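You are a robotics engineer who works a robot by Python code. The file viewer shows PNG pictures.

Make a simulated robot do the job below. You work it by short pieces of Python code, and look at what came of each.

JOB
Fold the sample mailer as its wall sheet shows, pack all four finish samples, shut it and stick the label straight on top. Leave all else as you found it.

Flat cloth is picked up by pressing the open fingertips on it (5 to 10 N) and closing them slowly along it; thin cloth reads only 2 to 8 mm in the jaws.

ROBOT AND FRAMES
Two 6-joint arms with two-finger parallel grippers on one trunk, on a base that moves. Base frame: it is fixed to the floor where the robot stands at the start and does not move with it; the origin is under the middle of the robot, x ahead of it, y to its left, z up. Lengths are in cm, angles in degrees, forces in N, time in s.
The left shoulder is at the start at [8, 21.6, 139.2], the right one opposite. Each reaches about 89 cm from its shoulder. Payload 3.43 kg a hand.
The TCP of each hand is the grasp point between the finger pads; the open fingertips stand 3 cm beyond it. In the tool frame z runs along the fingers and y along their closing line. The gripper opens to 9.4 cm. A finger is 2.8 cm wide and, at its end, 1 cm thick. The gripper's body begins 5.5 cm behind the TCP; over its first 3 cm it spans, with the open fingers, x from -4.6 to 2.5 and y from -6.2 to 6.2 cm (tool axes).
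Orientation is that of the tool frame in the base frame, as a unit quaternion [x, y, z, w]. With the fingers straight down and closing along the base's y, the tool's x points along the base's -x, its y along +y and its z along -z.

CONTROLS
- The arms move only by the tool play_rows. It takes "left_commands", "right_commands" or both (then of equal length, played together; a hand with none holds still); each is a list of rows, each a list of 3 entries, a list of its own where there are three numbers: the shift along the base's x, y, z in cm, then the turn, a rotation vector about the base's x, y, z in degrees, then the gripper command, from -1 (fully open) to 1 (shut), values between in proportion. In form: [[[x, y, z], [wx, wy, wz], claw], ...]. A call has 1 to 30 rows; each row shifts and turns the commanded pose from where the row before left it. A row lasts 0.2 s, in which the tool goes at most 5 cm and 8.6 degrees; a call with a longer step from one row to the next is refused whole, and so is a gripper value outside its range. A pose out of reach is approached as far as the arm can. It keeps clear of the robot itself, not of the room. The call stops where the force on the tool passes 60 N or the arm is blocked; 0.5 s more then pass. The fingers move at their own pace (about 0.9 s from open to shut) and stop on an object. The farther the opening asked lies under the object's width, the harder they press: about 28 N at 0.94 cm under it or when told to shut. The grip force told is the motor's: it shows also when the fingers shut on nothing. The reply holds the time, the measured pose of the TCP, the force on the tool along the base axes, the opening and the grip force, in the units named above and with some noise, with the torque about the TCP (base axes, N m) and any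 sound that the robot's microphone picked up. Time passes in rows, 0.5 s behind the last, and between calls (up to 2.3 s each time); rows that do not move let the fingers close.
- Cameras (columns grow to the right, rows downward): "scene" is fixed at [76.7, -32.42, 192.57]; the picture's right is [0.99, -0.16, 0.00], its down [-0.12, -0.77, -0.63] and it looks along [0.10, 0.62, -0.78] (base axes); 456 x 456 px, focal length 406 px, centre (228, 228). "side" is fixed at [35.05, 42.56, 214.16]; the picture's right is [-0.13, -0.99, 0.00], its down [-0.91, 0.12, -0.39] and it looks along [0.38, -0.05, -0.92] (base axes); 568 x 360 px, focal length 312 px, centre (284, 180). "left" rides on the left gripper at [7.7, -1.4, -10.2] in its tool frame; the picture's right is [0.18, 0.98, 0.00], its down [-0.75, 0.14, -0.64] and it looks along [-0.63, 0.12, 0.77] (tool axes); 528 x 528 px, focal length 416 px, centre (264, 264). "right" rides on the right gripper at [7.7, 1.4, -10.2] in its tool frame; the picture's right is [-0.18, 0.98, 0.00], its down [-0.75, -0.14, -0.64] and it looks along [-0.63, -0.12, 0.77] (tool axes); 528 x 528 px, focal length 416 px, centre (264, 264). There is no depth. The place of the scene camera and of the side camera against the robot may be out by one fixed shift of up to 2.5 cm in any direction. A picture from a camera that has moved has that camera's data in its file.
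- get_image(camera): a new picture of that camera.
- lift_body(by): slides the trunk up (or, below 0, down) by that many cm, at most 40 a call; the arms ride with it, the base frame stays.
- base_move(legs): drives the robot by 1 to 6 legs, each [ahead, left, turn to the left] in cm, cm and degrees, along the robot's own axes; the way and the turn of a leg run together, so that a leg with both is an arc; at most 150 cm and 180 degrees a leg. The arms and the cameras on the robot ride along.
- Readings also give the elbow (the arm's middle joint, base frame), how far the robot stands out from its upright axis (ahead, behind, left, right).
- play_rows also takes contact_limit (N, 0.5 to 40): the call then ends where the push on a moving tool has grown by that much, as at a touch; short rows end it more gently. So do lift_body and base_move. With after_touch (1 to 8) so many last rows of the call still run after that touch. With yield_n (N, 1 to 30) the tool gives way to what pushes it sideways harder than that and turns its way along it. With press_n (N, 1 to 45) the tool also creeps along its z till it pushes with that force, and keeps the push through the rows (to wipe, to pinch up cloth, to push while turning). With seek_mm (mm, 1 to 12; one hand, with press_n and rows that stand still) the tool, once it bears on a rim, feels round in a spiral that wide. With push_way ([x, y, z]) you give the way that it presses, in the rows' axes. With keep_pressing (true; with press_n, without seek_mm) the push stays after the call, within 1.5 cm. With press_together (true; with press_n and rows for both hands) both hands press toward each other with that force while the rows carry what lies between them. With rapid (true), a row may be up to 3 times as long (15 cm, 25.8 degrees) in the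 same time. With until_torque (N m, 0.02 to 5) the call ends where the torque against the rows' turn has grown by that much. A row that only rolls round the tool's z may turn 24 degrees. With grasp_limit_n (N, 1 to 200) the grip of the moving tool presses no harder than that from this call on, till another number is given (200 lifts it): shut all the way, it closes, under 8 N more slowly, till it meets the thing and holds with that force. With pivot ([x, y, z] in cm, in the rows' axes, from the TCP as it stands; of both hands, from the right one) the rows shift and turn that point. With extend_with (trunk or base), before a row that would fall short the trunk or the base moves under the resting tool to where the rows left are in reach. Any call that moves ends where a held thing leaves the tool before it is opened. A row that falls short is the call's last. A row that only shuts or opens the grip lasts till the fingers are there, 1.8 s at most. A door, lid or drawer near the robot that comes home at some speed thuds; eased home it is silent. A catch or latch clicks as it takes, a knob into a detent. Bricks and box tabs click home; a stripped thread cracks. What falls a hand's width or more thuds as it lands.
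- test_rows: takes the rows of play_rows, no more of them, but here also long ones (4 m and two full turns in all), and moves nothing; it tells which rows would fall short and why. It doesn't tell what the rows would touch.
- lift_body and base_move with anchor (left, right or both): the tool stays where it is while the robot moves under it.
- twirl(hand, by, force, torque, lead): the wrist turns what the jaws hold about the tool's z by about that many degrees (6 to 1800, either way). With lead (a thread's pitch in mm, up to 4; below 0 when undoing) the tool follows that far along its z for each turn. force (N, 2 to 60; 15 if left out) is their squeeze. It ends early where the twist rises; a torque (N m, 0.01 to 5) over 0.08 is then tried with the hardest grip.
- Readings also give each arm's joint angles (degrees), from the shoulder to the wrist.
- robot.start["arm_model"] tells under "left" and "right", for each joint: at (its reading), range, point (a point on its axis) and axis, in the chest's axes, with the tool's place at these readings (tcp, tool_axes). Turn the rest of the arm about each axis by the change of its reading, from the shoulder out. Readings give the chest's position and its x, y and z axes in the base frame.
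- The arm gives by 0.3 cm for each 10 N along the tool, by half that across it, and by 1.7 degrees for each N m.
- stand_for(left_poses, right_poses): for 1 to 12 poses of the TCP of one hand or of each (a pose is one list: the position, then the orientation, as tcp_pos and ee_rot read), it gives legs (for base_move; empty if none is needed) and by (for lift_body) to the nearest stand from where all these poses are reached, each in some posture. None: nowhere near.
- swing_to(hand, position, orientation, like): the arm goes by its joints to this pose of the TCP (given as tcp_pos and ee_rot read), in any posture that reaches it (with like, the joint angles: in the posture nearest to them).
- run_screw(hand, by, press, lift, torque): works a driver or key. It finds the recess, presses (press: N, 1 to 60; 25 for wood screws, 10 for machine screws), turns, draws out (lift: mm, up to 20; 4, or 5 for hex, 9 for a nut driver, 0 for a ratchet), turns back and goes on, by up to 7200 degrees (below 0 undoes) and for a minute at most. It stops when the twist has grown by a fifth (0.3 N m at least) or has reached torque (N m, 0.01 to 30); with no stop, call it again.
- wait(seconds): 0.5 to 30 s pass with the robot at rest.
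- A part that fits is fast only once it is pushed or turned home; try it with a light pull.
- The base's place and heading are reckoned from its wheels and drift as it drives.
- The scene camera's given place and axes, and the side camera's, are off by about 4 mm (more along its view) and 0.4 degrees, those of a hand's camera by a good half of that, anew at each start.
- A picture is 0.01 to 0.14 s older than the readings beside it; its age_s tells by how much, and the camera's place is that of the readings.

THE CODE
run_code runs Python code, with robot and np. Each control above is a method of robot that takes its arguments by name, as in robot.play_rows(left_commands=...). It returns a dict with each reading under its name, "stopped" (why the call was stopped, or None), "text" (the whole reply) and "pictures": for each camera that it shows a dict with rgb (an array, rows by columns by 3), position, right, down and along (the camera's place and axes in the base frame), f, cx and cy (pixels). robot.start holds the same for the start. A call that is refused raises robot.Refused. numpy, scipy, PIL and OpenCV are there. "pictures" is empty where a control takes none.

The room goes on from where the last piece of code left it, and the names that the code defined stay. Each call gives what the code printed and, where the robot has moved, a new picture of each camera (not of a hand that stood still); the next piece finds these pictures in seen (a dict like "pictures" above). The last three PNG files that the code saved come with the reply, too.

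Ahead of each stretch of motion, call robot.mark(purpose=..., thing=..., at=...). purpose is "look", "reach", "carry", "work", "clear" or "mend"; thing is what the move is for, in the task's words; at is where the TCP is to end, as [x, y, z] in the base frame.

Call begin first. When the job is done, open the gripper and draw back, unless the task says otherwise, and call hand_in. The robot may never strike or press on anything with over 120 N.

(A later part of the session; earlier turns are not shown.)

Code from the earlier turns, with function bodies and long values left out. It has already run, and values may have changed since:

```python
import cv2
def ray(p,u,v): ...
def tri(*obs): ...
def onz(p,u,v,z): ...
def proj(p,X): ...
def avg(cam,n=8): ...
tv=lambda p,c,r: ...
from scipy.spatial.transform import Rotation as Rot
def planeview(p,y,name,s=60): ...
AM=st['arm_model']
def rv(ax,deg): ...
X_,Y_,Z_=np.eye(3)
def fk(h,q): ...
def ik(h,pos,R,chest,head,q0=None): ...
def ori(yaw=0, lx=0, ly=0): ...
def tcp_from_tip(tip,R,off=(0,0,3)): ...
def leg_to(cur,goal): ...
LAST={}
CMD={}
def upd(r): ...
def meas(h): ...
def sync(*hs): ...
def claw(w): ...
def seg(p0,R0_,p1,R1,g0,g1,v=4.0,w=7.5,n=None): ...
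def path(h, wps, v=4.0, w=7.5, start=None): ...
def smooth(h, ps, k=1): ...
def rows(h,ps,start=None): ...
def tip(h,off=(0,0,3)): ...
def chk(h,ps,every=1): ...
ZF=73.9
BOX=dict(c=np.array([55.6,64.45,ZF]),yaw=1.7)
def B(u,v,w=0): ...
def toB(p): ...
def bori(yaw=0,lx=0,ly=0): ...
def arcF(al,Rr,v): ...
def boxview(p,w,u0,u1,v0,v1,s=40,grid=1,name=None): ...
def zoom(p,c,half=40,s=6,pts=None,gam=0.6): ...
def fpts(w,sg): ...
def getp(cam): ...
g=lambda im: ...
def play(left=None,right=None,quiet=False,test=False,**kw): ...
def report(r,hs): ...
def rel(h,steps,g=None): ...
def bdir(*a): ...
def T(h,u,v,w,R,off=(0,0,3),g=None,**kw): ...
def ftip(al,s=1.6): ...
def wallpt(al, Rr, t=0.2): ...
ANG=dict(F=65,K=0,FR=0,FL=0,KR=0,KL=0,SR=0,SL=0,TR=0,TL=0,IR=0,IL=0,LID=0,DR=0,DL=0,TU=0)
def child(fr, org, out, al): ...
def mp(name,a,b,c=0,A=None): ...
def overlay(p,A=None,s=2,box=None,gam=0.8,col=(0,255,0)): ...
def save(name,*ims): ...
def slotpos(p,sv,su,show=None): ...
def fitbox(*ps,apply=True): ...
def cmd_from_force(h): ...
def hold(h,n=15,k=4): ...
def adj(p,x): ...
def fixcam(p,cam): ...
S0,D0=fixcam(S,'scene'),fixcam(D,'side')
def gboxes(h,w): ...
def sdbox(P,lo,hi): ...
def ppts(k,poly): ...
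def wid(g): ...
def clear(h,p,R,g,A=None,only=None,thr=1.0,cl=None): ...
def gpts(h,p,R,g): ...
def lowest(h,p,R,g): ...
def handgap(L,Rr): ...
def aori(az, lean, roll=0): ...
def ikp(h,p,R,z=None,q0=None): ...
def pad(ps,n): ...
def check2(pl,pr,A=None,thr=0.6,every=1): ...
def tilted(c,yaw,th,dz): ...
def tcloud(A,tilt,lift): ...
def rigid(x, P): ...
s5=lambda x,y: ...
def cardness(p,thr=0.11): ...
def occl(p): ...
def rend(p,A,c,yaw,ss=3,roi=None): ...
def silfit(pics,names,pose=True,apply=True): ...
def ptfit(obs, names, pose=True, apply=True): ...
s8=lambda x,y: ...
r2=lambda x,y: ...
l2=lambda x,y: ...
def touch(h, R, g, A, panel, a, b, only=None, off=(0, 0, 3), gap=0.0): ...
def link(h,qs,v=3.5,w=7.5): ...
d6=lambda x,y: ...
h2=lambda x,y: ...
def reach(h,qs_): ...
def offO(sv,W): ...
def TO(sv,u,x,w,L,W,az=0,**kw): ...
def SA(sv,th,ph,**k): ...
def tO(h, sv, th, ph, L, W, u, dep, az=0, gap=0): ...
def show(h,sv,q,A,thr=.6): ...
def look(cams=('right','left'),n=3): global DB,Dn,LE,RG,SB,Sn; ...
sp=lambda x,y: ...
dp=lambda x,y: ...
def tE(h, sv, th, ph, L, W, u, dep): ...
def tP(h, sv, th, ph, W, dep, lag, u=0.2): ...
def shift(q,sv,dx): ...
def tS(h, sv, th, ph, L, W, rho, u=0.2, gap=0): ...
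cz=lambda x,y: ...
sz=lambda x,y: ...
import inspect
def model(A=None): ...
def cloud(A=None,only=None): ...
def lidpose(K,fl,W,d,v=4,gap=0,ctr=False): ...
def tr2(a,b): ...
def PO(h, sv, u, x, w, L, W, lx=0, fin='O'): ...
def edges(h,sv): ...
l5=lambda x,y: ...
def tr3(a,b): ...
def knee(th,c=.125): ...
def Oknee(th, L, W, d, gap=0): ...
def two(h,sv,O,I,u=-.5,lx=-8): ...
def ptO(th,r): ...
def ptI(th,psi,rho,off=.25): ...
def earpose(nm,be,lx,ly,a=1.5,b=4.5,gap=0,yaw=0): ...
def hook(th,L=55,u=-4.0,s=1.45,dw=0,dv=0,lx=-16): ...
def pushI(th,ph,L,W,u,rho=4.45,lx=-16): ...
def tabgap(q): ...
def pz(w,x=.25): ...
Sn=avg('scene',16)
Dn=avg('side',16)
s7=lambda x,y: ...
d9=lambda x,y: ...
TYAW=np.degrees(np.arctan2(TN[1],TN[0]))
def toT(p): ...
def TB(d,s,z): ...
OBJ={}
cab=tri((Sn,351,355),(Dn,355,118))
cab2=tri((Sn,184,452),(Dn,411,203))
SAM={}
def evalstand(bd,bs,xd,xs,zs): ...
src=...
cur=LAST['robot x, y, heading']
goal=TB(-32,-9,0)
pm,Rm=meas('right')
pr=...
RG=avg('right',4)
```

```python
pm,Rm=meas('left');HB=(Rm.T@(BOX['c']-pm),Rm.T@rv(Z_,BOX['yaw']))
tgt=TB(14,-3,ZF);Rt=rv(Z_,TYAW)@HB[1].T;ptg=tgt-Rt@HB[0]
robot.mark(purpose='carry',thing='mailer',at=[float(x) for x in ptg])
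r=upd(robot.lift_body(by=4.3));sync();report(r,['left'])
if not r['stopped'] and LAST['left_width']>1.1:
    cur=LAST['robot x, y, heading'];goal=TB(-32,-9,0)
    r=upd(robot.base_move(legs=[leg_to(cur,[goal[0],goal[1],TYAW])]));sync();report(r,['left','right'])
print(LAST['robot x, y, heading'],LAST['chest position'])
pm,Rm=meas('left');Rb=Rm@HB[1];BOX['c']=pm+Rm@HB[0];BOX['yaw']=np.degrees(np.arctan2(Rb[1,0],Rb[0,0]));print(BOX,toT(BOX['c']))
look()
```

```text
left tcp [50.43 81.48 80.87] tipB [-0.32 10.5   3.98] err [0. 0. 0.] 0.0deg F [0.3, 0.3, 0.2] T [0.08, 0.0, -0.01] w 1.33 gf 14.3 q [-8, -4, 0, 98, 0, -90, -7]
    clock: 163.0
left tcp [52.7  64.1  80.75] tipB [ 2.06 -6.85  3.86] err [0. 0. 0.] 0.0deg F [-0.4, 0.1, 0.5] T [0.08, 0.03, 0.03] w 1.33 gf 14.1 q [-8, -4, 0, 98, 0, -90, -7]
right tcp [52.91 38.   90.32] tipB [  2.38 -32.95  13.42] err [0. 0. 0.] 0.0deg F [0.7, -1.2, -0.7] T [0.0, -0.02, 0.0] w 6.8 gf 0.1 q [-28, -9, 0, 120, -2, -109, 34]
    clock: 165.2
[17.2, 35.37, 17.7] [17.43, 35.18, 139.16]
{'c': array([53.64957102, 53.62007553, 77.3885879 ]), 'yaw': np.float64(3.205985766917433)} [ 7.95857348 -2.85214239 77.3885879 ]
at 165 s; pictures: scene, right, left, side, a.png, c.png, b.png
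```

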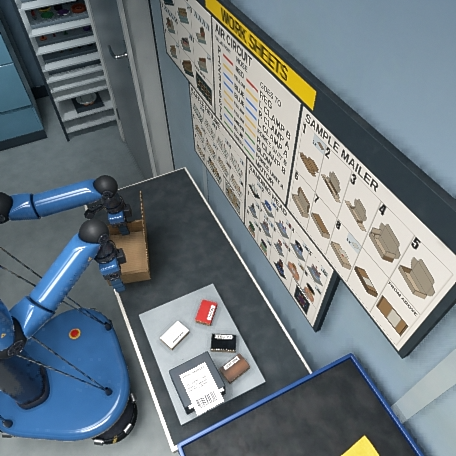

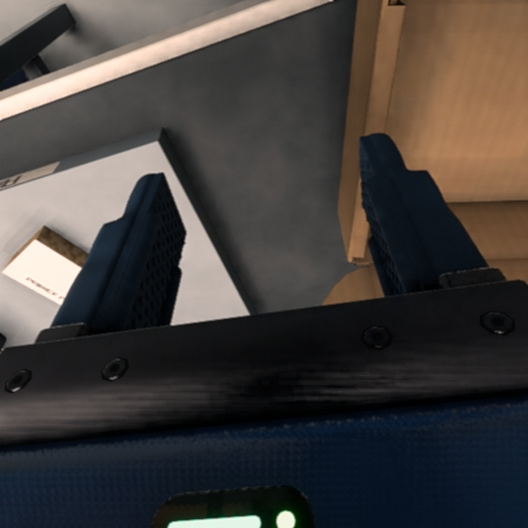

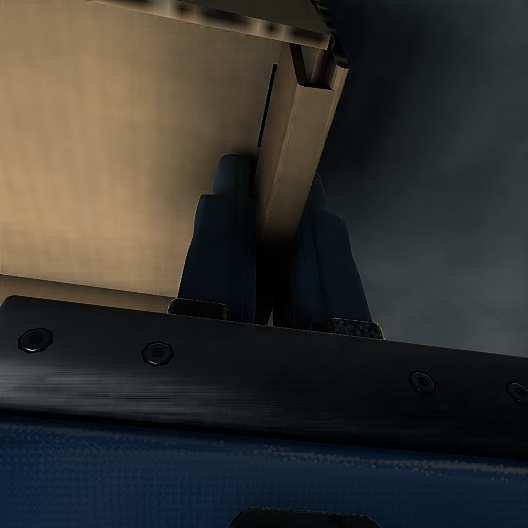

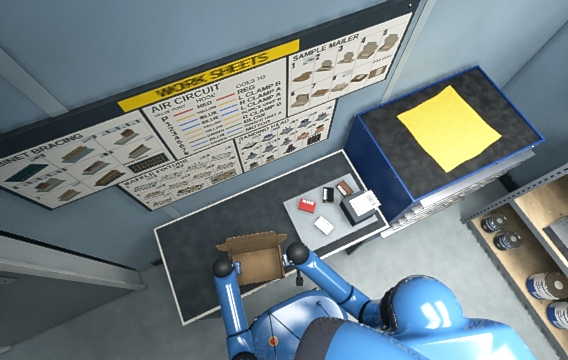

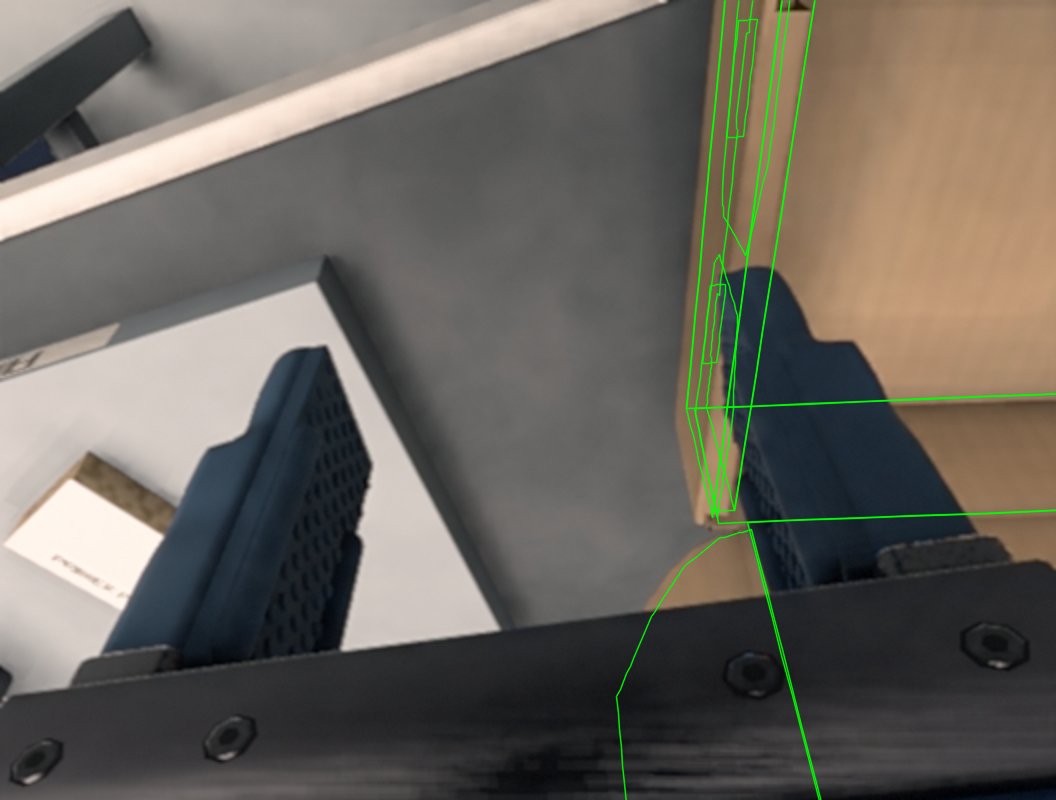

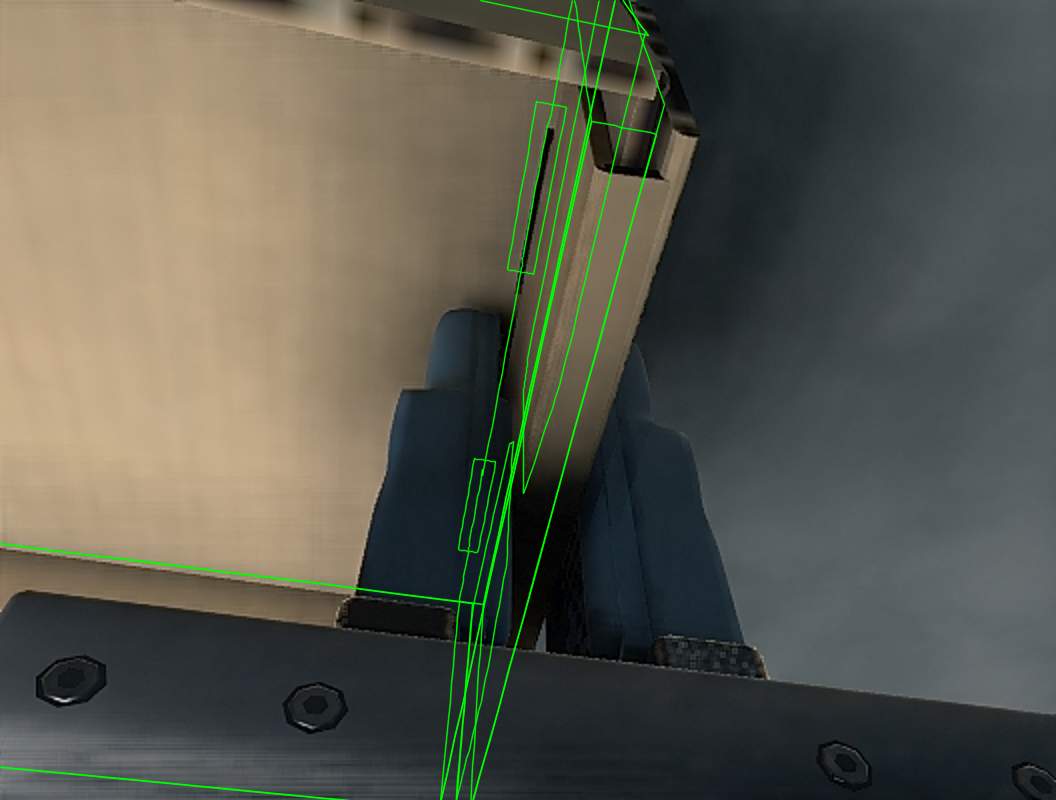

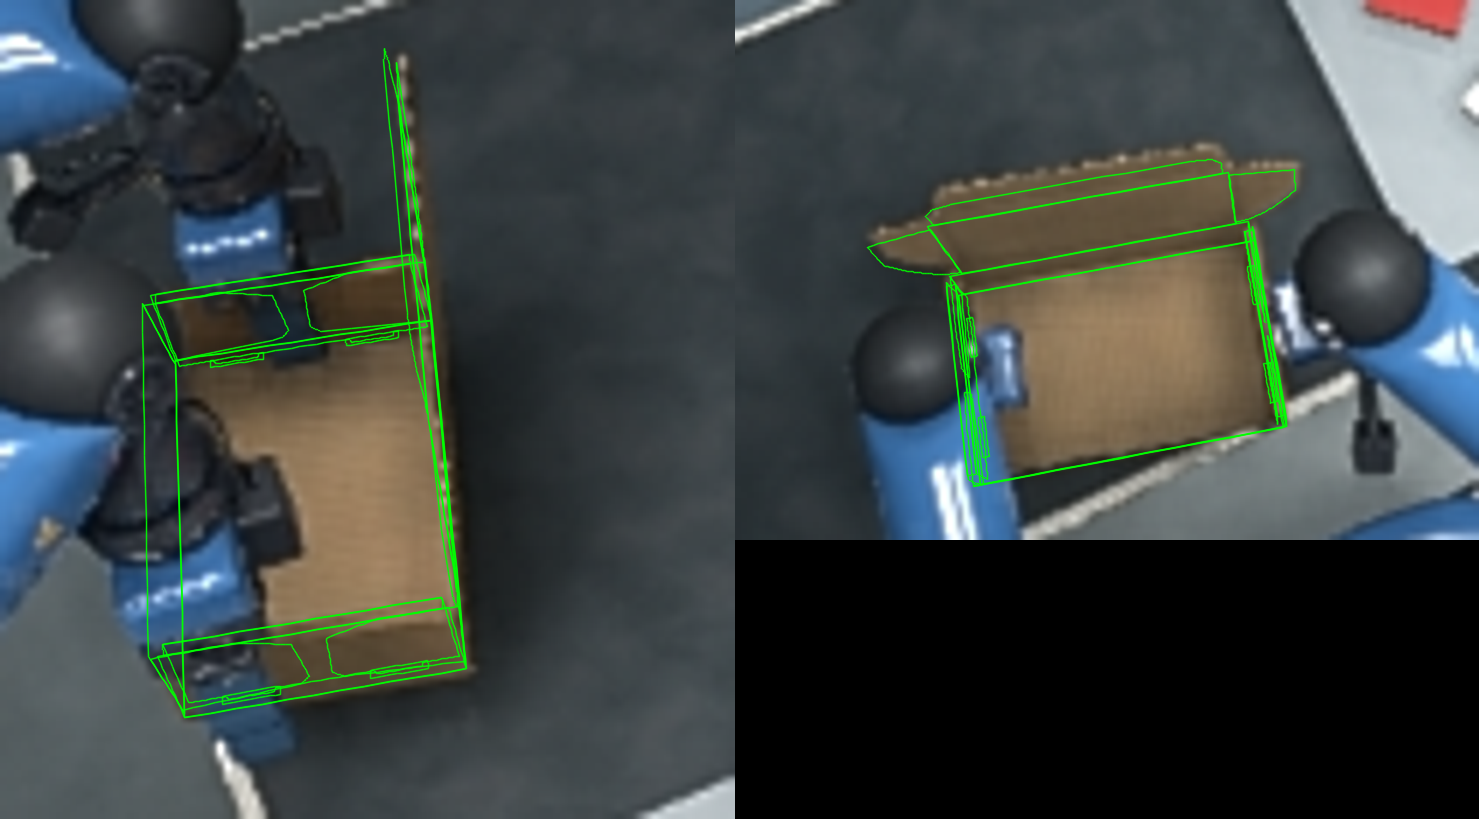

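```python
tgt=TB(14,-3,ZF);Rt=rv(Z_,TYAW)@HB[1].T;ptg=tgt-Rt@HB[0]
pl=path('left',[(CMD['left'][0]*.7+ptg*.3+[0,0,1.0],None,None),(ptg+[0,0,1.6],Rt,None,dict(n=3)),(ptg+[0,0,.6],Rt,None),(ptg+[0,0,0.05],Rt,None),(ptg+[0,0,-.1],Rt,None)],v=2.5,w=5)
s=SAM['white'];hv=np.r_[s['c'][:2],86.5]
pr=smooth('right',path('right',[(np.r_[CMD['right'][0][:2]*.55+hv[:2]*.45-[1.5,1.5],90],ori(22),claw(6.8)),(hv,ori(s['yaw']),claw(6.8))],v=3.8))
n=max(len(pl),len(pr));old=dict(BOX)
for a,b in zip(pad(pl,n),pad(pr,n)):
    Rb=a[1]@HB[1];BOX.update(c=a[0]+a[1]@HB[0],yaw=np.degrees(np.arctan2(Rb[1,0],Rb[0,0])));print(clear('right',*b,thr=3)[:1],end=' ')
BOX.update(old)
ok=play(left=pl,right=pr,test=True);print(n,ok)
if ok:
    robot.mark(purpose='carry',thing='mailer',at=[float(x) for x in ptg])
    r=play(left=pl,right=pr)
    BOX.update(c=tgt,yaw=TYAW);look()
    im=overlay(RG,False,s=2,gam=.8)
    for k,Q in OBJ.items(): cv2.polylines(im,[np.round(proj(RG,Q)*2).astype(np.int32)],True,(0,255,0),1,cv2.LINE_AA)
    save('a.png',im)
```

```text
[] [] [] [] [] [] [] [] 8 True
left tcp [55.81 65.36 77.48] tipB [ 3.04 11.67 -2.9 ] err [-0.04  0.15  0.3 ] 0.2deg F [-0.3, -0.1, -0.8] T [-0.06, 0.03, 0.05] w 1.33 gf 14.7 q [-8, 2, 0, 86, -1, -83, 8]
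right tcp [67.59 22.49 86.35] tipB [ 12.18 -31.87   5.96] err [-0.15  0.12 -0.15] 0.2deg F [-0.9, 0.5, 0.0] T [-0.01, 0.02, -0.01] w 6.8 gf 0.1 q [10, 2, 0, 102, 0, -104, -32]
    clock: 167.9
at 168 s; pictures: scene, right, left, side, c.png, b.png, a.png
```

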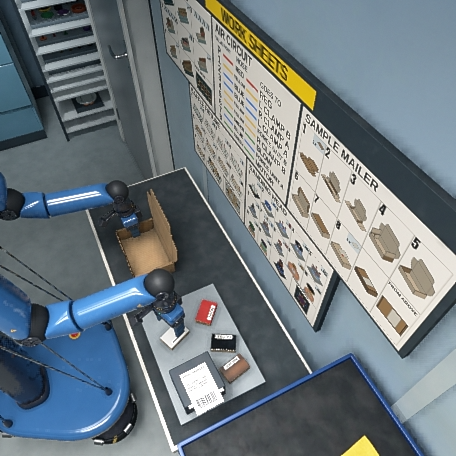

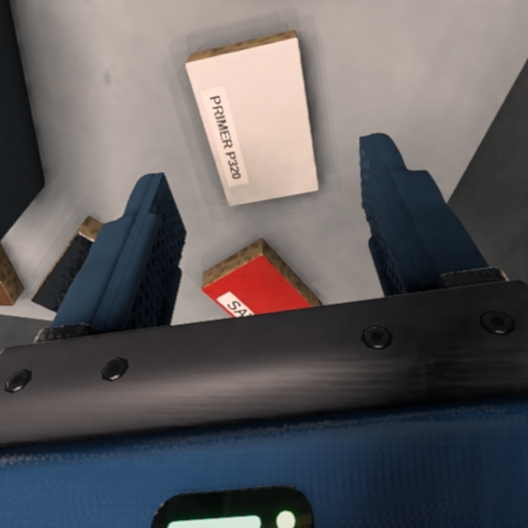

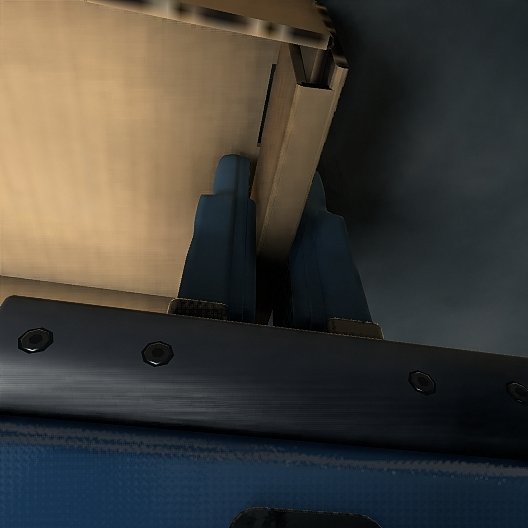

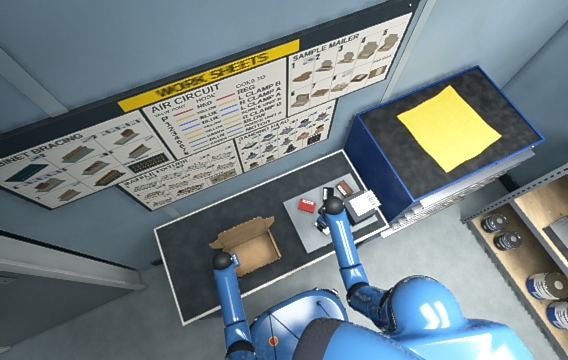

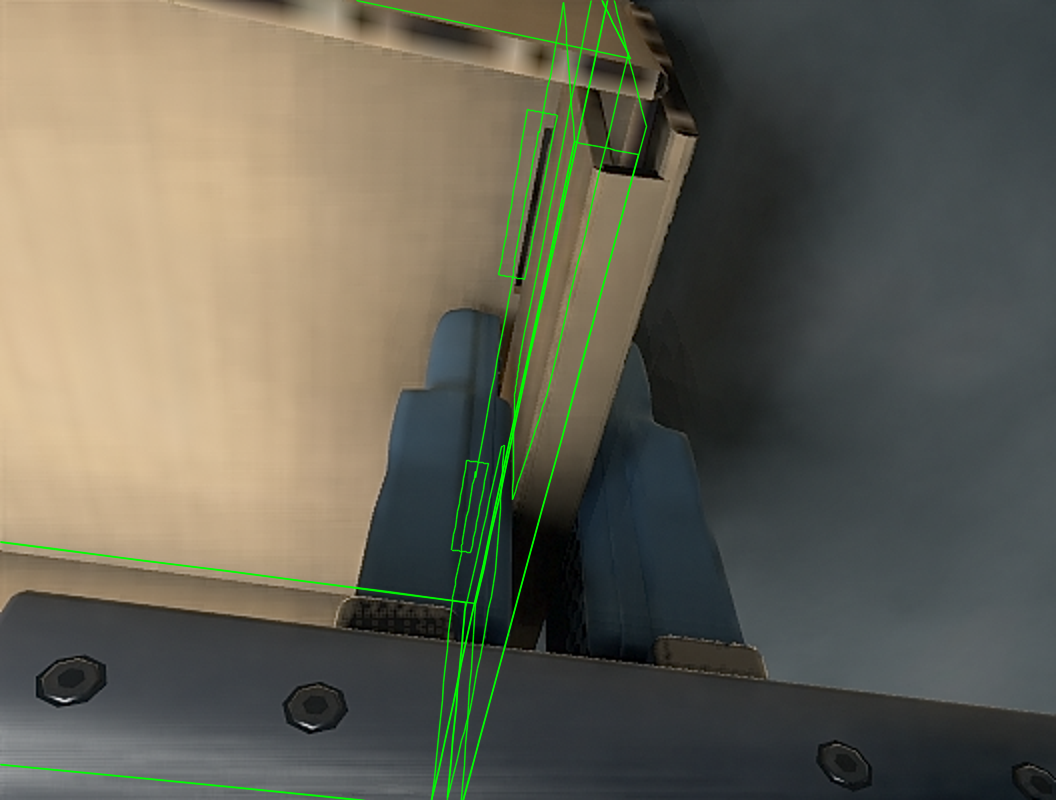

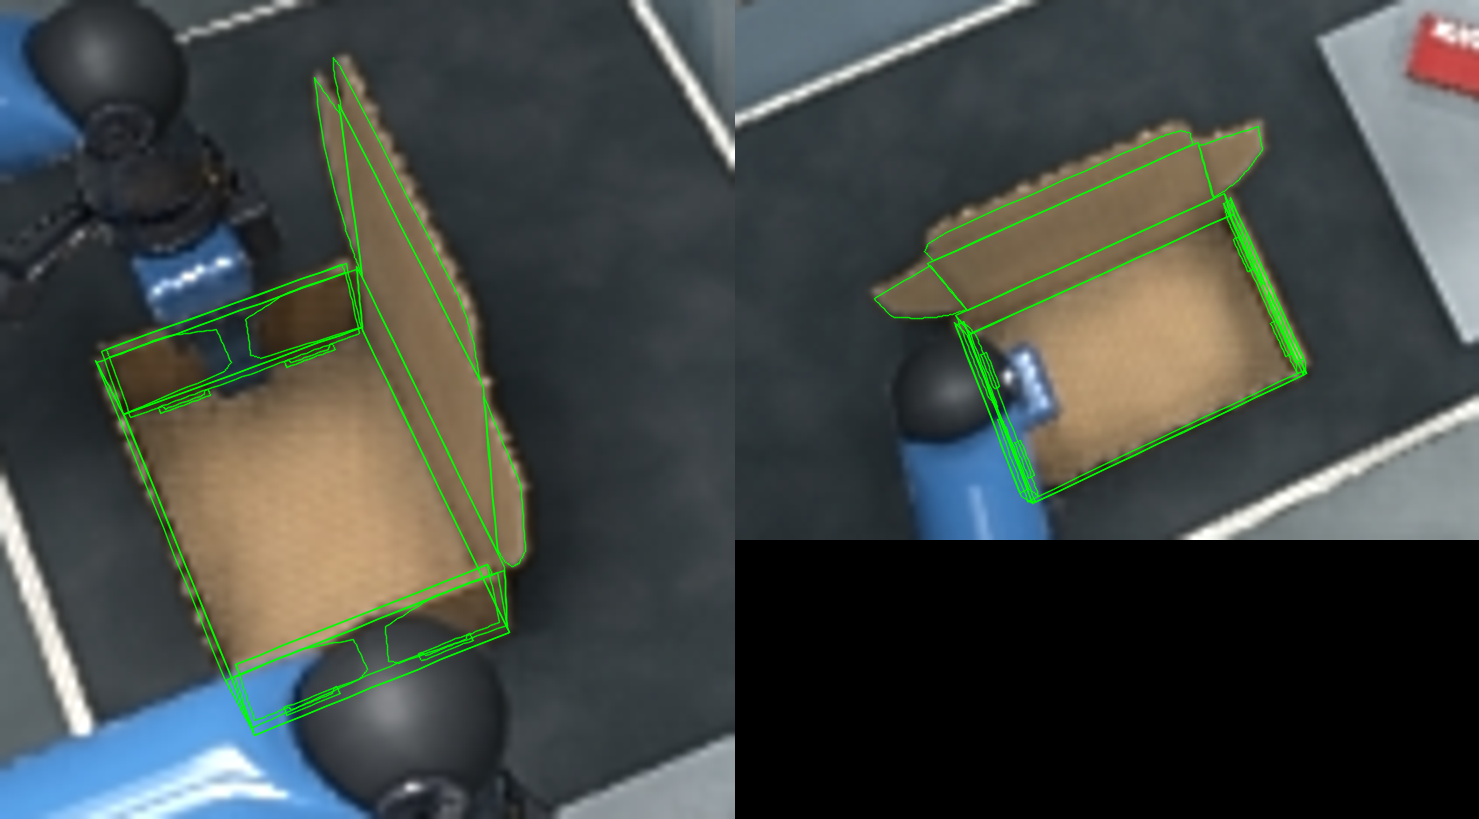

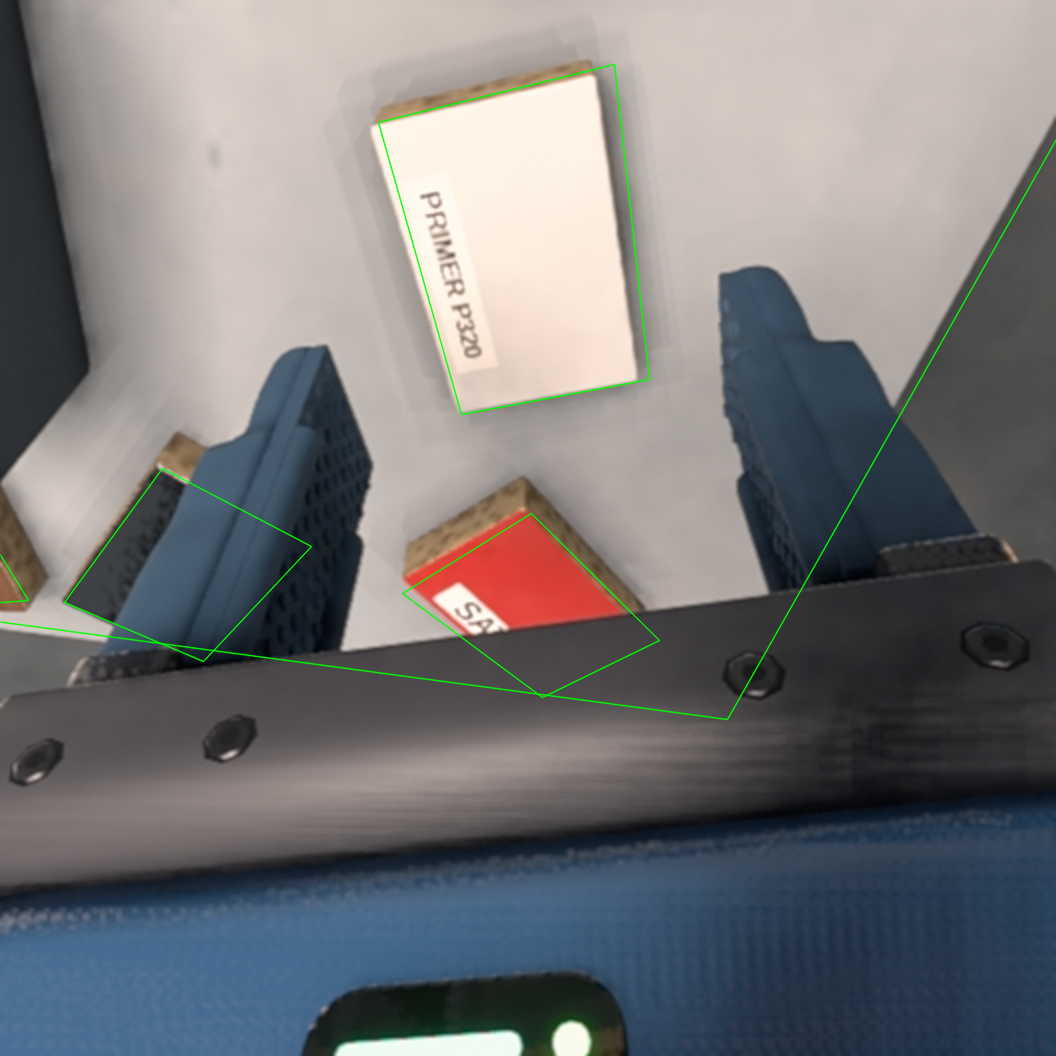

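```python
top=[(371,128),(595,75),(638,380),(461,413)];bot=[(381,107),(590,60)]
def fitblock(p,top,bot,zt=77.5):
    Q=np.array([onz(p,*h2(*t),zt) for t in top]);print(Q.round(2),[round(float(np.linalg.norm(Q[i]-Q[(i+1)%4])),2) for i in range(4)],Q.mean(0).round(2))
    for i,b in enumerate(bot):
        o,d=ray(p,*h2(*b));t=np.linalg.lstsq(np.c_[d[:2]],Q[i][:2]-o[:2],rcond=None)[0][0];print('bottom z',(o+t*d).round(2))
    return Q
Q=fitblock(RG,top,bot)
for t,a in zip(top,((293,512),(208,440),(335,318),(415,388))):
    print(top.index(t),[tri((RG,*h2(*t)),(S0,*s7(*a)))[0].round(2) for a in((293,512),(208,440),(335,318),(415,388))][top.index(t)])
print('red',onz(RG,*h2(528,508),77.5).round(2),onz(RG,*h2(404,577),77.5).round(2),OBJ['red'].round(2)[2:]);print(fitblock(RG,[(528,508),(404,577),(404,577),(528,508)],[(524,477),(407,545)]) is None)
print('black',onz(RG,*h2(157,466),77.5).round(2),onz(RG,*h2(64,600),77.5).round(2),OBJ['black'].round(2)[2:])
```

```text
[[66.78 17.98 77.5 ]
 [63.55 21.63 77.5 ]
 [69.11 26.43 77.5 ]
 [72.3  22.84 77.5 ]] [4.87, 7.35, 4.81, 7.35] [67.93 22.22 77.5 ]
bottom z [66.78 17.96 75.83]
bottom z [63.57 21.61 76.02]
0 [66.66 17.99 77.85]
1 [63.38 21.45 78.47]
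2 [69.   26.41 77.83]
3 [72.18 22.81 77.7 ]
red [74.3  26.02 77.5 ] [78.69 23.97 77.5 ] [[78.92 24.06 77.95]
 [74.36 26.14 77.61]]
[[74.3  26.02 77.5 ]
 [78.69 23.97 77.5 ]
 [78.69 23.97 77.5 ]
 [74.3  26.02 77.5 ]] [4.85, 0.0, 4.85, 0.0] [76.49 24.99 77.5 ]
bottom z [74.36 25.9  75.98]
bottom z [78.71 23.89 75.99]
False
black [78.13 16.11 77.5 ] [85.08 14.75 77.5 ] [[85.09 14.79 77.58]
 [78.02 16.27 77.64]]
at 168 s; pictures: none, as the robot has not moved
```

```python
SAM['white'].update(c=np.array([67.9,22.25,77.6]),yaw=41);SAM['red'].update(c=np.array([78.04,28.3,77.6]),yaw=65);SAM['black'].update(c=np.array([82.06,17.8,77.6]),yaw=-11);SAM['brown'].update(c=np.array([84.1,9.8,77.6]))
sync()
ZG=79.3
def grab(k): s=SAM[k];return np.r_[s['c'][:2],ZG],ori(s['yaw'])
p,R=grab('white')
pr=path('right',[(p+[0,0,3.3],R,claw(6.6)),(p+[0,0,.9],R,claw(6.6)),(p,R,claw(6.6)),(p,R,claw(6.6))],v=4)
pL,RL0=CMD['left']
pl=[(pL-[0,0,.2],RL0,1.0),(pL-[0,0,.25],RL0,claw(3.4)),(pL-[0,0,.1],RL0,claw(3.4)),(pL+[0,0,1.5],RL0,claw(3.4))]
pl+=path('left',[(pL+[0,0,6.3],RL0,claw(3.4)),T('left',-1,16,12,bori(-16,-5,5),g=claw(4)),T('left',0,21,20,bori(-45,-7,5),g=claw(4))],start=pl[-1])
pr=pr+[(p,R,1.0)]*(len(pl)-len(pr))
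check2(pl[4:],None,thr=.8)
ok=play(left=pl,right=pr,test=True);print(len(pl),ok)
if ok:
    robot.mark(purpose='reach',thing='white finish sample',at=[float(x) for x in p])
    r=play(left=pl,right=pr,grasp_limit_n=200)
    look(('right','left'))
```

```text
hand gap min 30.7
left n 9 max err 0.33 min margin 0 [  12.    5.    0.  117.    7. -115.  -53.]
13 True
left tcp [52.47 75.27 96.45] tipB [-0.16 20.85 19.59] err [-0.12 -0.19 -0.42] 0.7deg F [0.4, 0.3, 0.4] T [-0.03, -0.03, 0.04] w 4.03 gf 0.1 q [12, 5, 0, 117, 7, -115, -52]
right tcp [67.96 22.19 79.45] tipB [ -2.02 -34.14   2.55] err [ 0.06 -0.06  0.15] 0.4deg F [0.3, 1.2, 0.9] T [-0.01, 0.01, 0.01] w 4.9 gf 28.0 q [10, 2, 0, 90, 0, -91, -33]
    clock: 171.3 | left hand out of reach, approached as far as the arm can: row 13 (row 13: joint 5 at its end (1 is at the shoulder); short by 0.4 cm and 1.0 degrees)
at 171 s; pictures: scene, right, left, side, a.png, c.png, b.png
```

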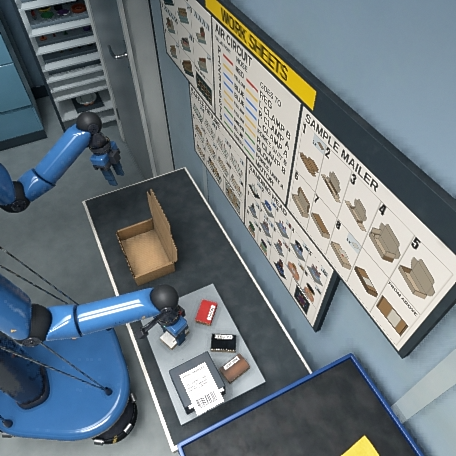

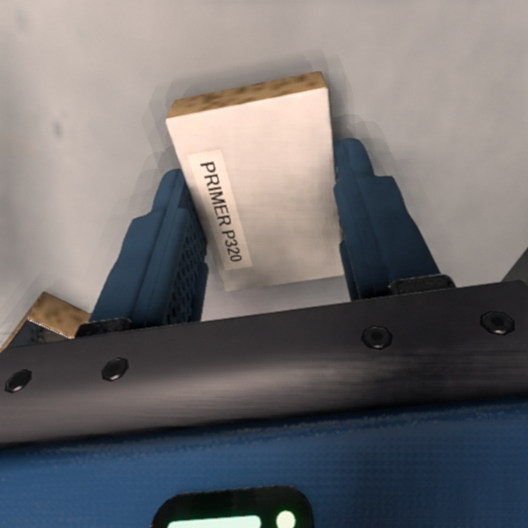

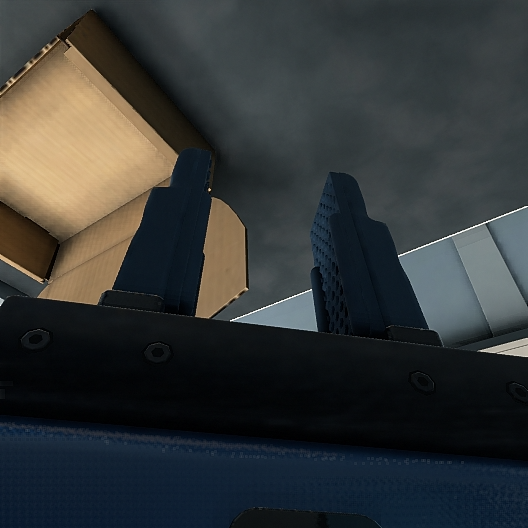

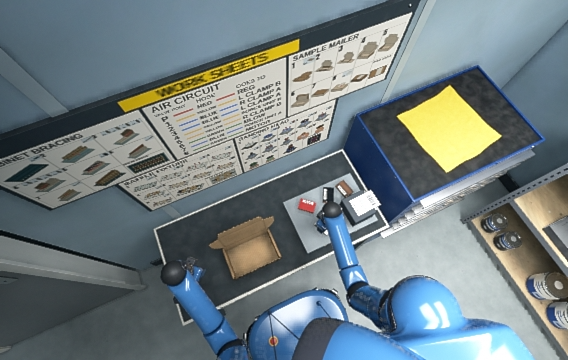

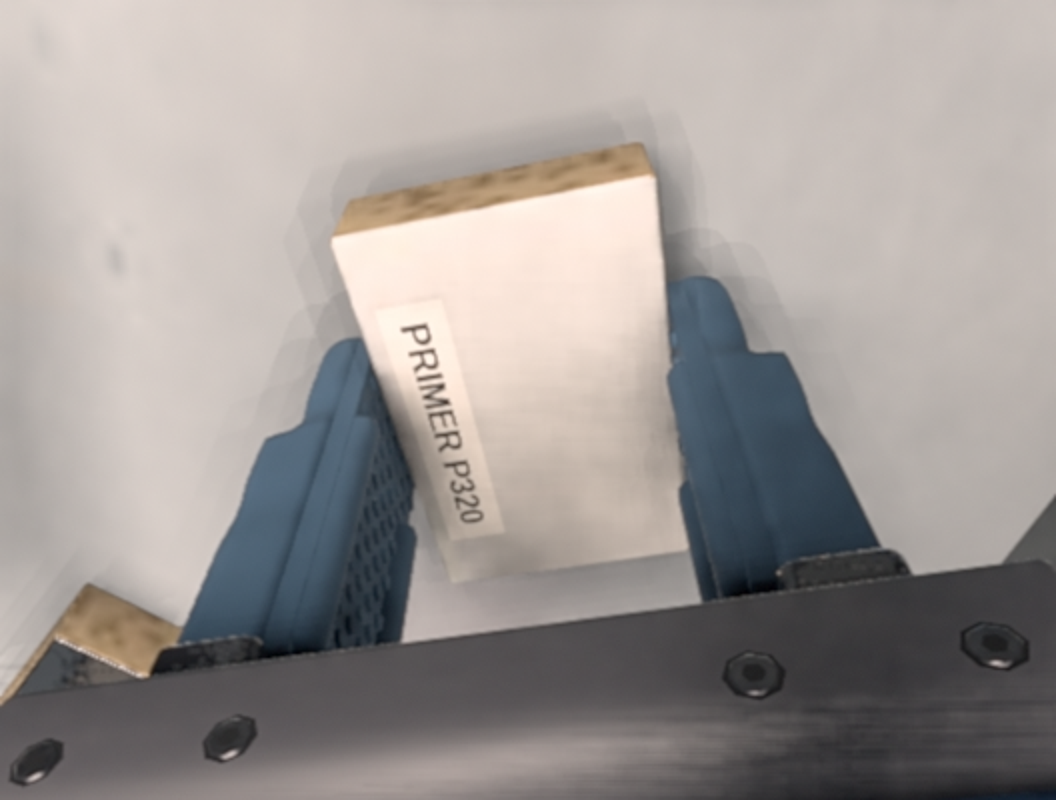

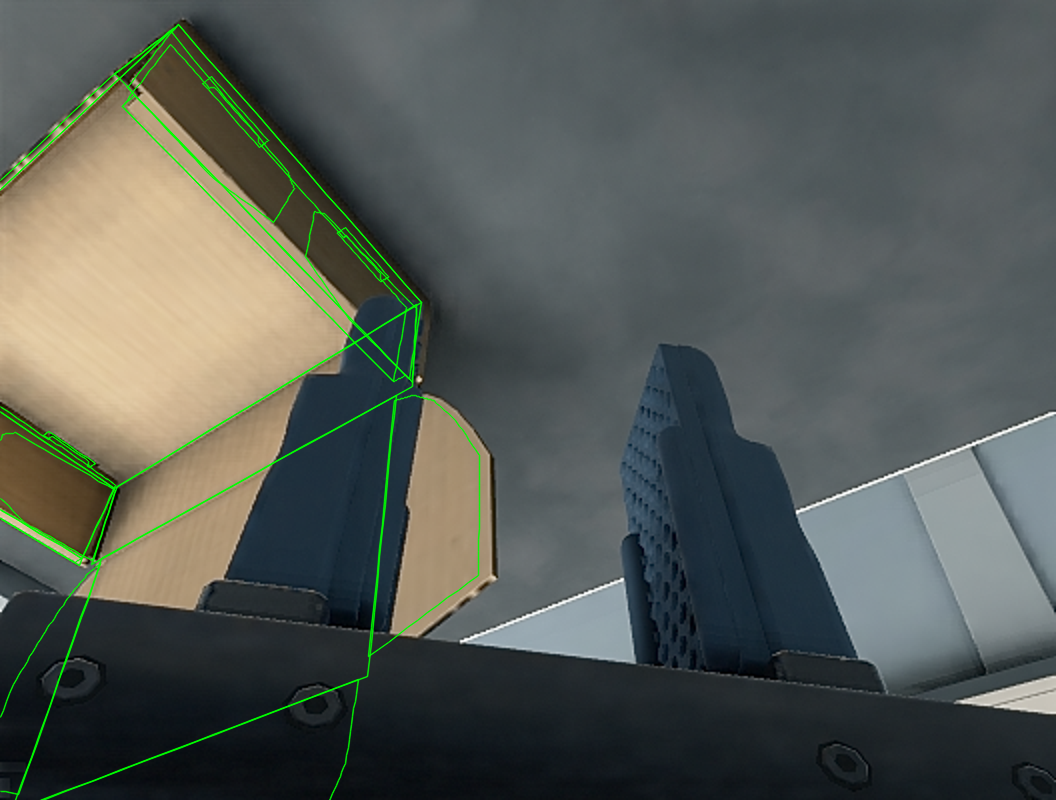

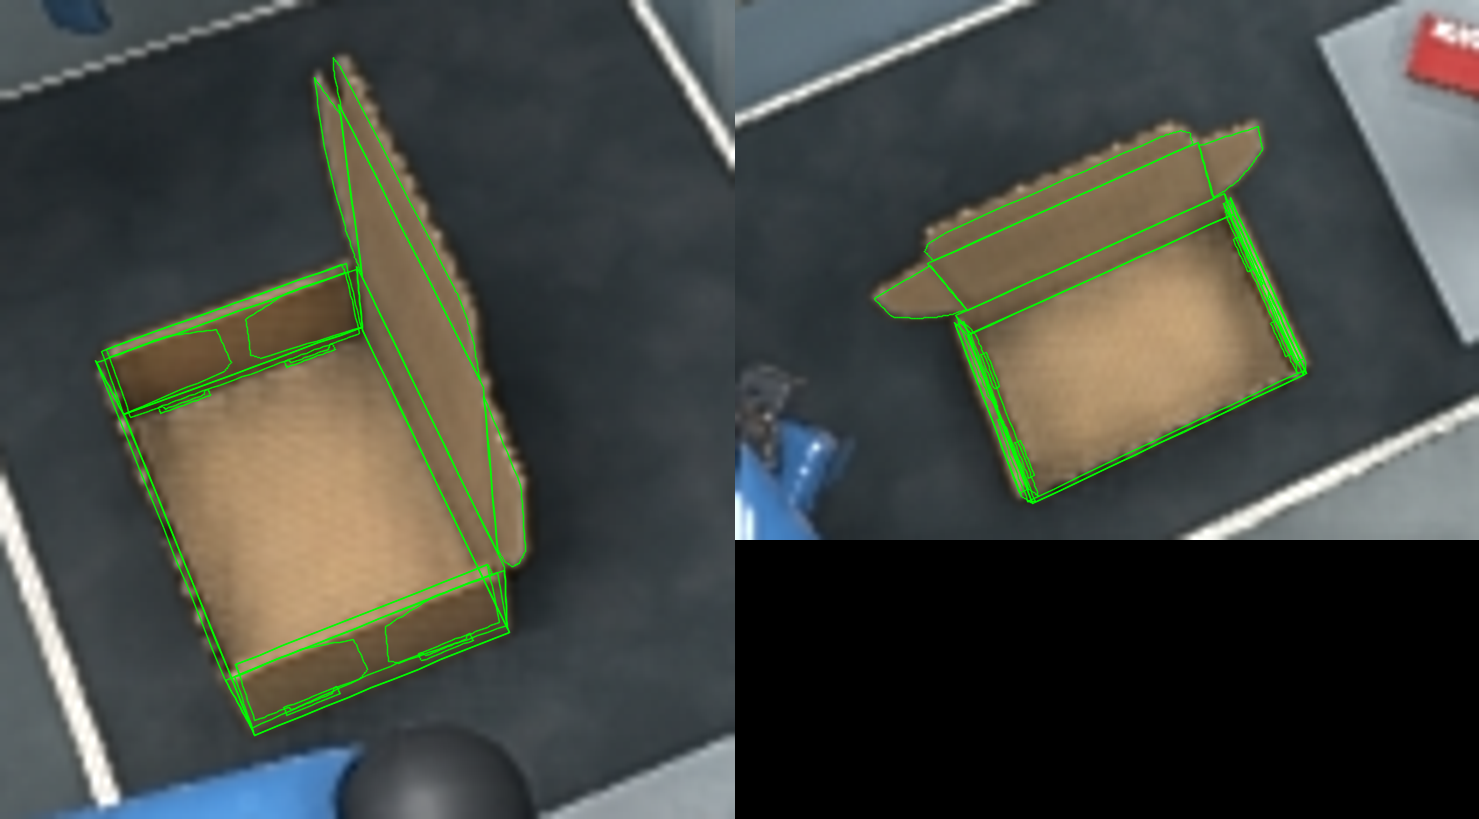

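```python
BOX['c']=B(.1,.22,0);ANG.update(K=84,LID=1,TU=1,F=85)
pm,Rm=meas('right')
def inhand(px,y):
    o,d=ray(RG,*h2(*px));o=Rm.T@(o-pm);d=Rm.T@d;return o+d*(y-o[1])/d[1]
for px,y in(((333,238),-2.47),((655,177),2.47),((349,201),-2.47),((641,143),2.47),((452,583),-2.47)): print(inhand(px,y).round(2))
sync('left')
def carry(k,v,layer,bot=3.45,th=1.62):
    p0,R0=CMD['right'];zt=ZF+bot+layer*th;Rb=bori(0);dst=B(.8,v,0);dst[2]=zt
    zc=86.0;up=np.r_[p0[:2],max(84.2,p0[2]+4.5)];b0=toB(p0)
    Rmid=Rot.from_rotvec(.75*Rot.from_matrix(Rb@R0.T).as_rotvec()).as_matrix()@R0
    wp=[(p0+[0,0,1.2],R0,1.0),(up,R0,1.0)]
    if b0[1]<-40: wp.append((np.r_[B(7.5,-36,0)[:2],zc+1],Rot.from_rotvec(.35*Rot.from_matrix(Rb@R0.T).as_rotvec()).as_matrix()@R0,1.0))
    wp+=[(np.r_[B(min(1.2,b0[0]*.5+.4),-20,0)[:2],zc+.5],Rmid,1.0),(np.r_[B(.8,v-3,0)[:2],zc],Rb,1.0),(np.r_[dst[:2],zc-2.5],Rb,1.0),(dst+[0,0,.7],Rb,1.0)]
    return smooth('right',path('right',wp,v=4.4)),dst,Rb
pr,dst,Rb=carry('white',3.8,0)
check2(None,pr,thr=1.2);ok=play(right=pr,test=True);print(len(pr),ok)
if ok:
    robot.mark(purpose='carry',thing='white finish sample',at=[float(x) for x in dst])
    r=play(right=pr)
    r=play(right=[(dst+[0,0,.2],Rb,1.0),(dst-[0,0,.5],Rb,1.0)],contact_limit=3)
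    look(('right',))
```

```text
[ 3.34 -2.47  2.68]
[3.99 2.47 0.73]
[ 3.39 -2.47  4.23]
[3.84 2.47 2.74]
[-4.29 -2.47  2.58]
hand gap min 6.2
   right 14 [(1.15, 'floor', 'fm'), (1.15, 'floor', 'fp')]
right n 15 max err 0.00 min margin 12 [-39.  28.   0.  51.   0. -78.  39.]
15 True
right tcp [58.95 59.34 78.13] tipB [0.67 3.76 1.23] err [-0.12 -0.09  0.08] 0.3deg F [0.7, 0.0, -0.1] T [0.02, -0.01, -0.01] w 4.9 gf 27.4 q [-39, 27, 0, 52, 0, -79, 39]
    clock: 174.7
right tcp [59.1  59.33 77.56] tipB [0.81 3.7  0.66] err [ 0.03 -0.1   0.  ] 0.3deg F [0.9, -0.1, 0.5] T [0.03, 0.06, -0.03] w 4.9 gf 28.0 q [-39, 27, 0, 50, 0, -77, 39]
    clock: 175.8 | stopped in row 2 (right hand): the force on the tool changed by as much as was asked; the commanded pose now lies on the row's line, as far along as the tool go
at 176 s; pictures: scene, right, side, a.png, b.png
```

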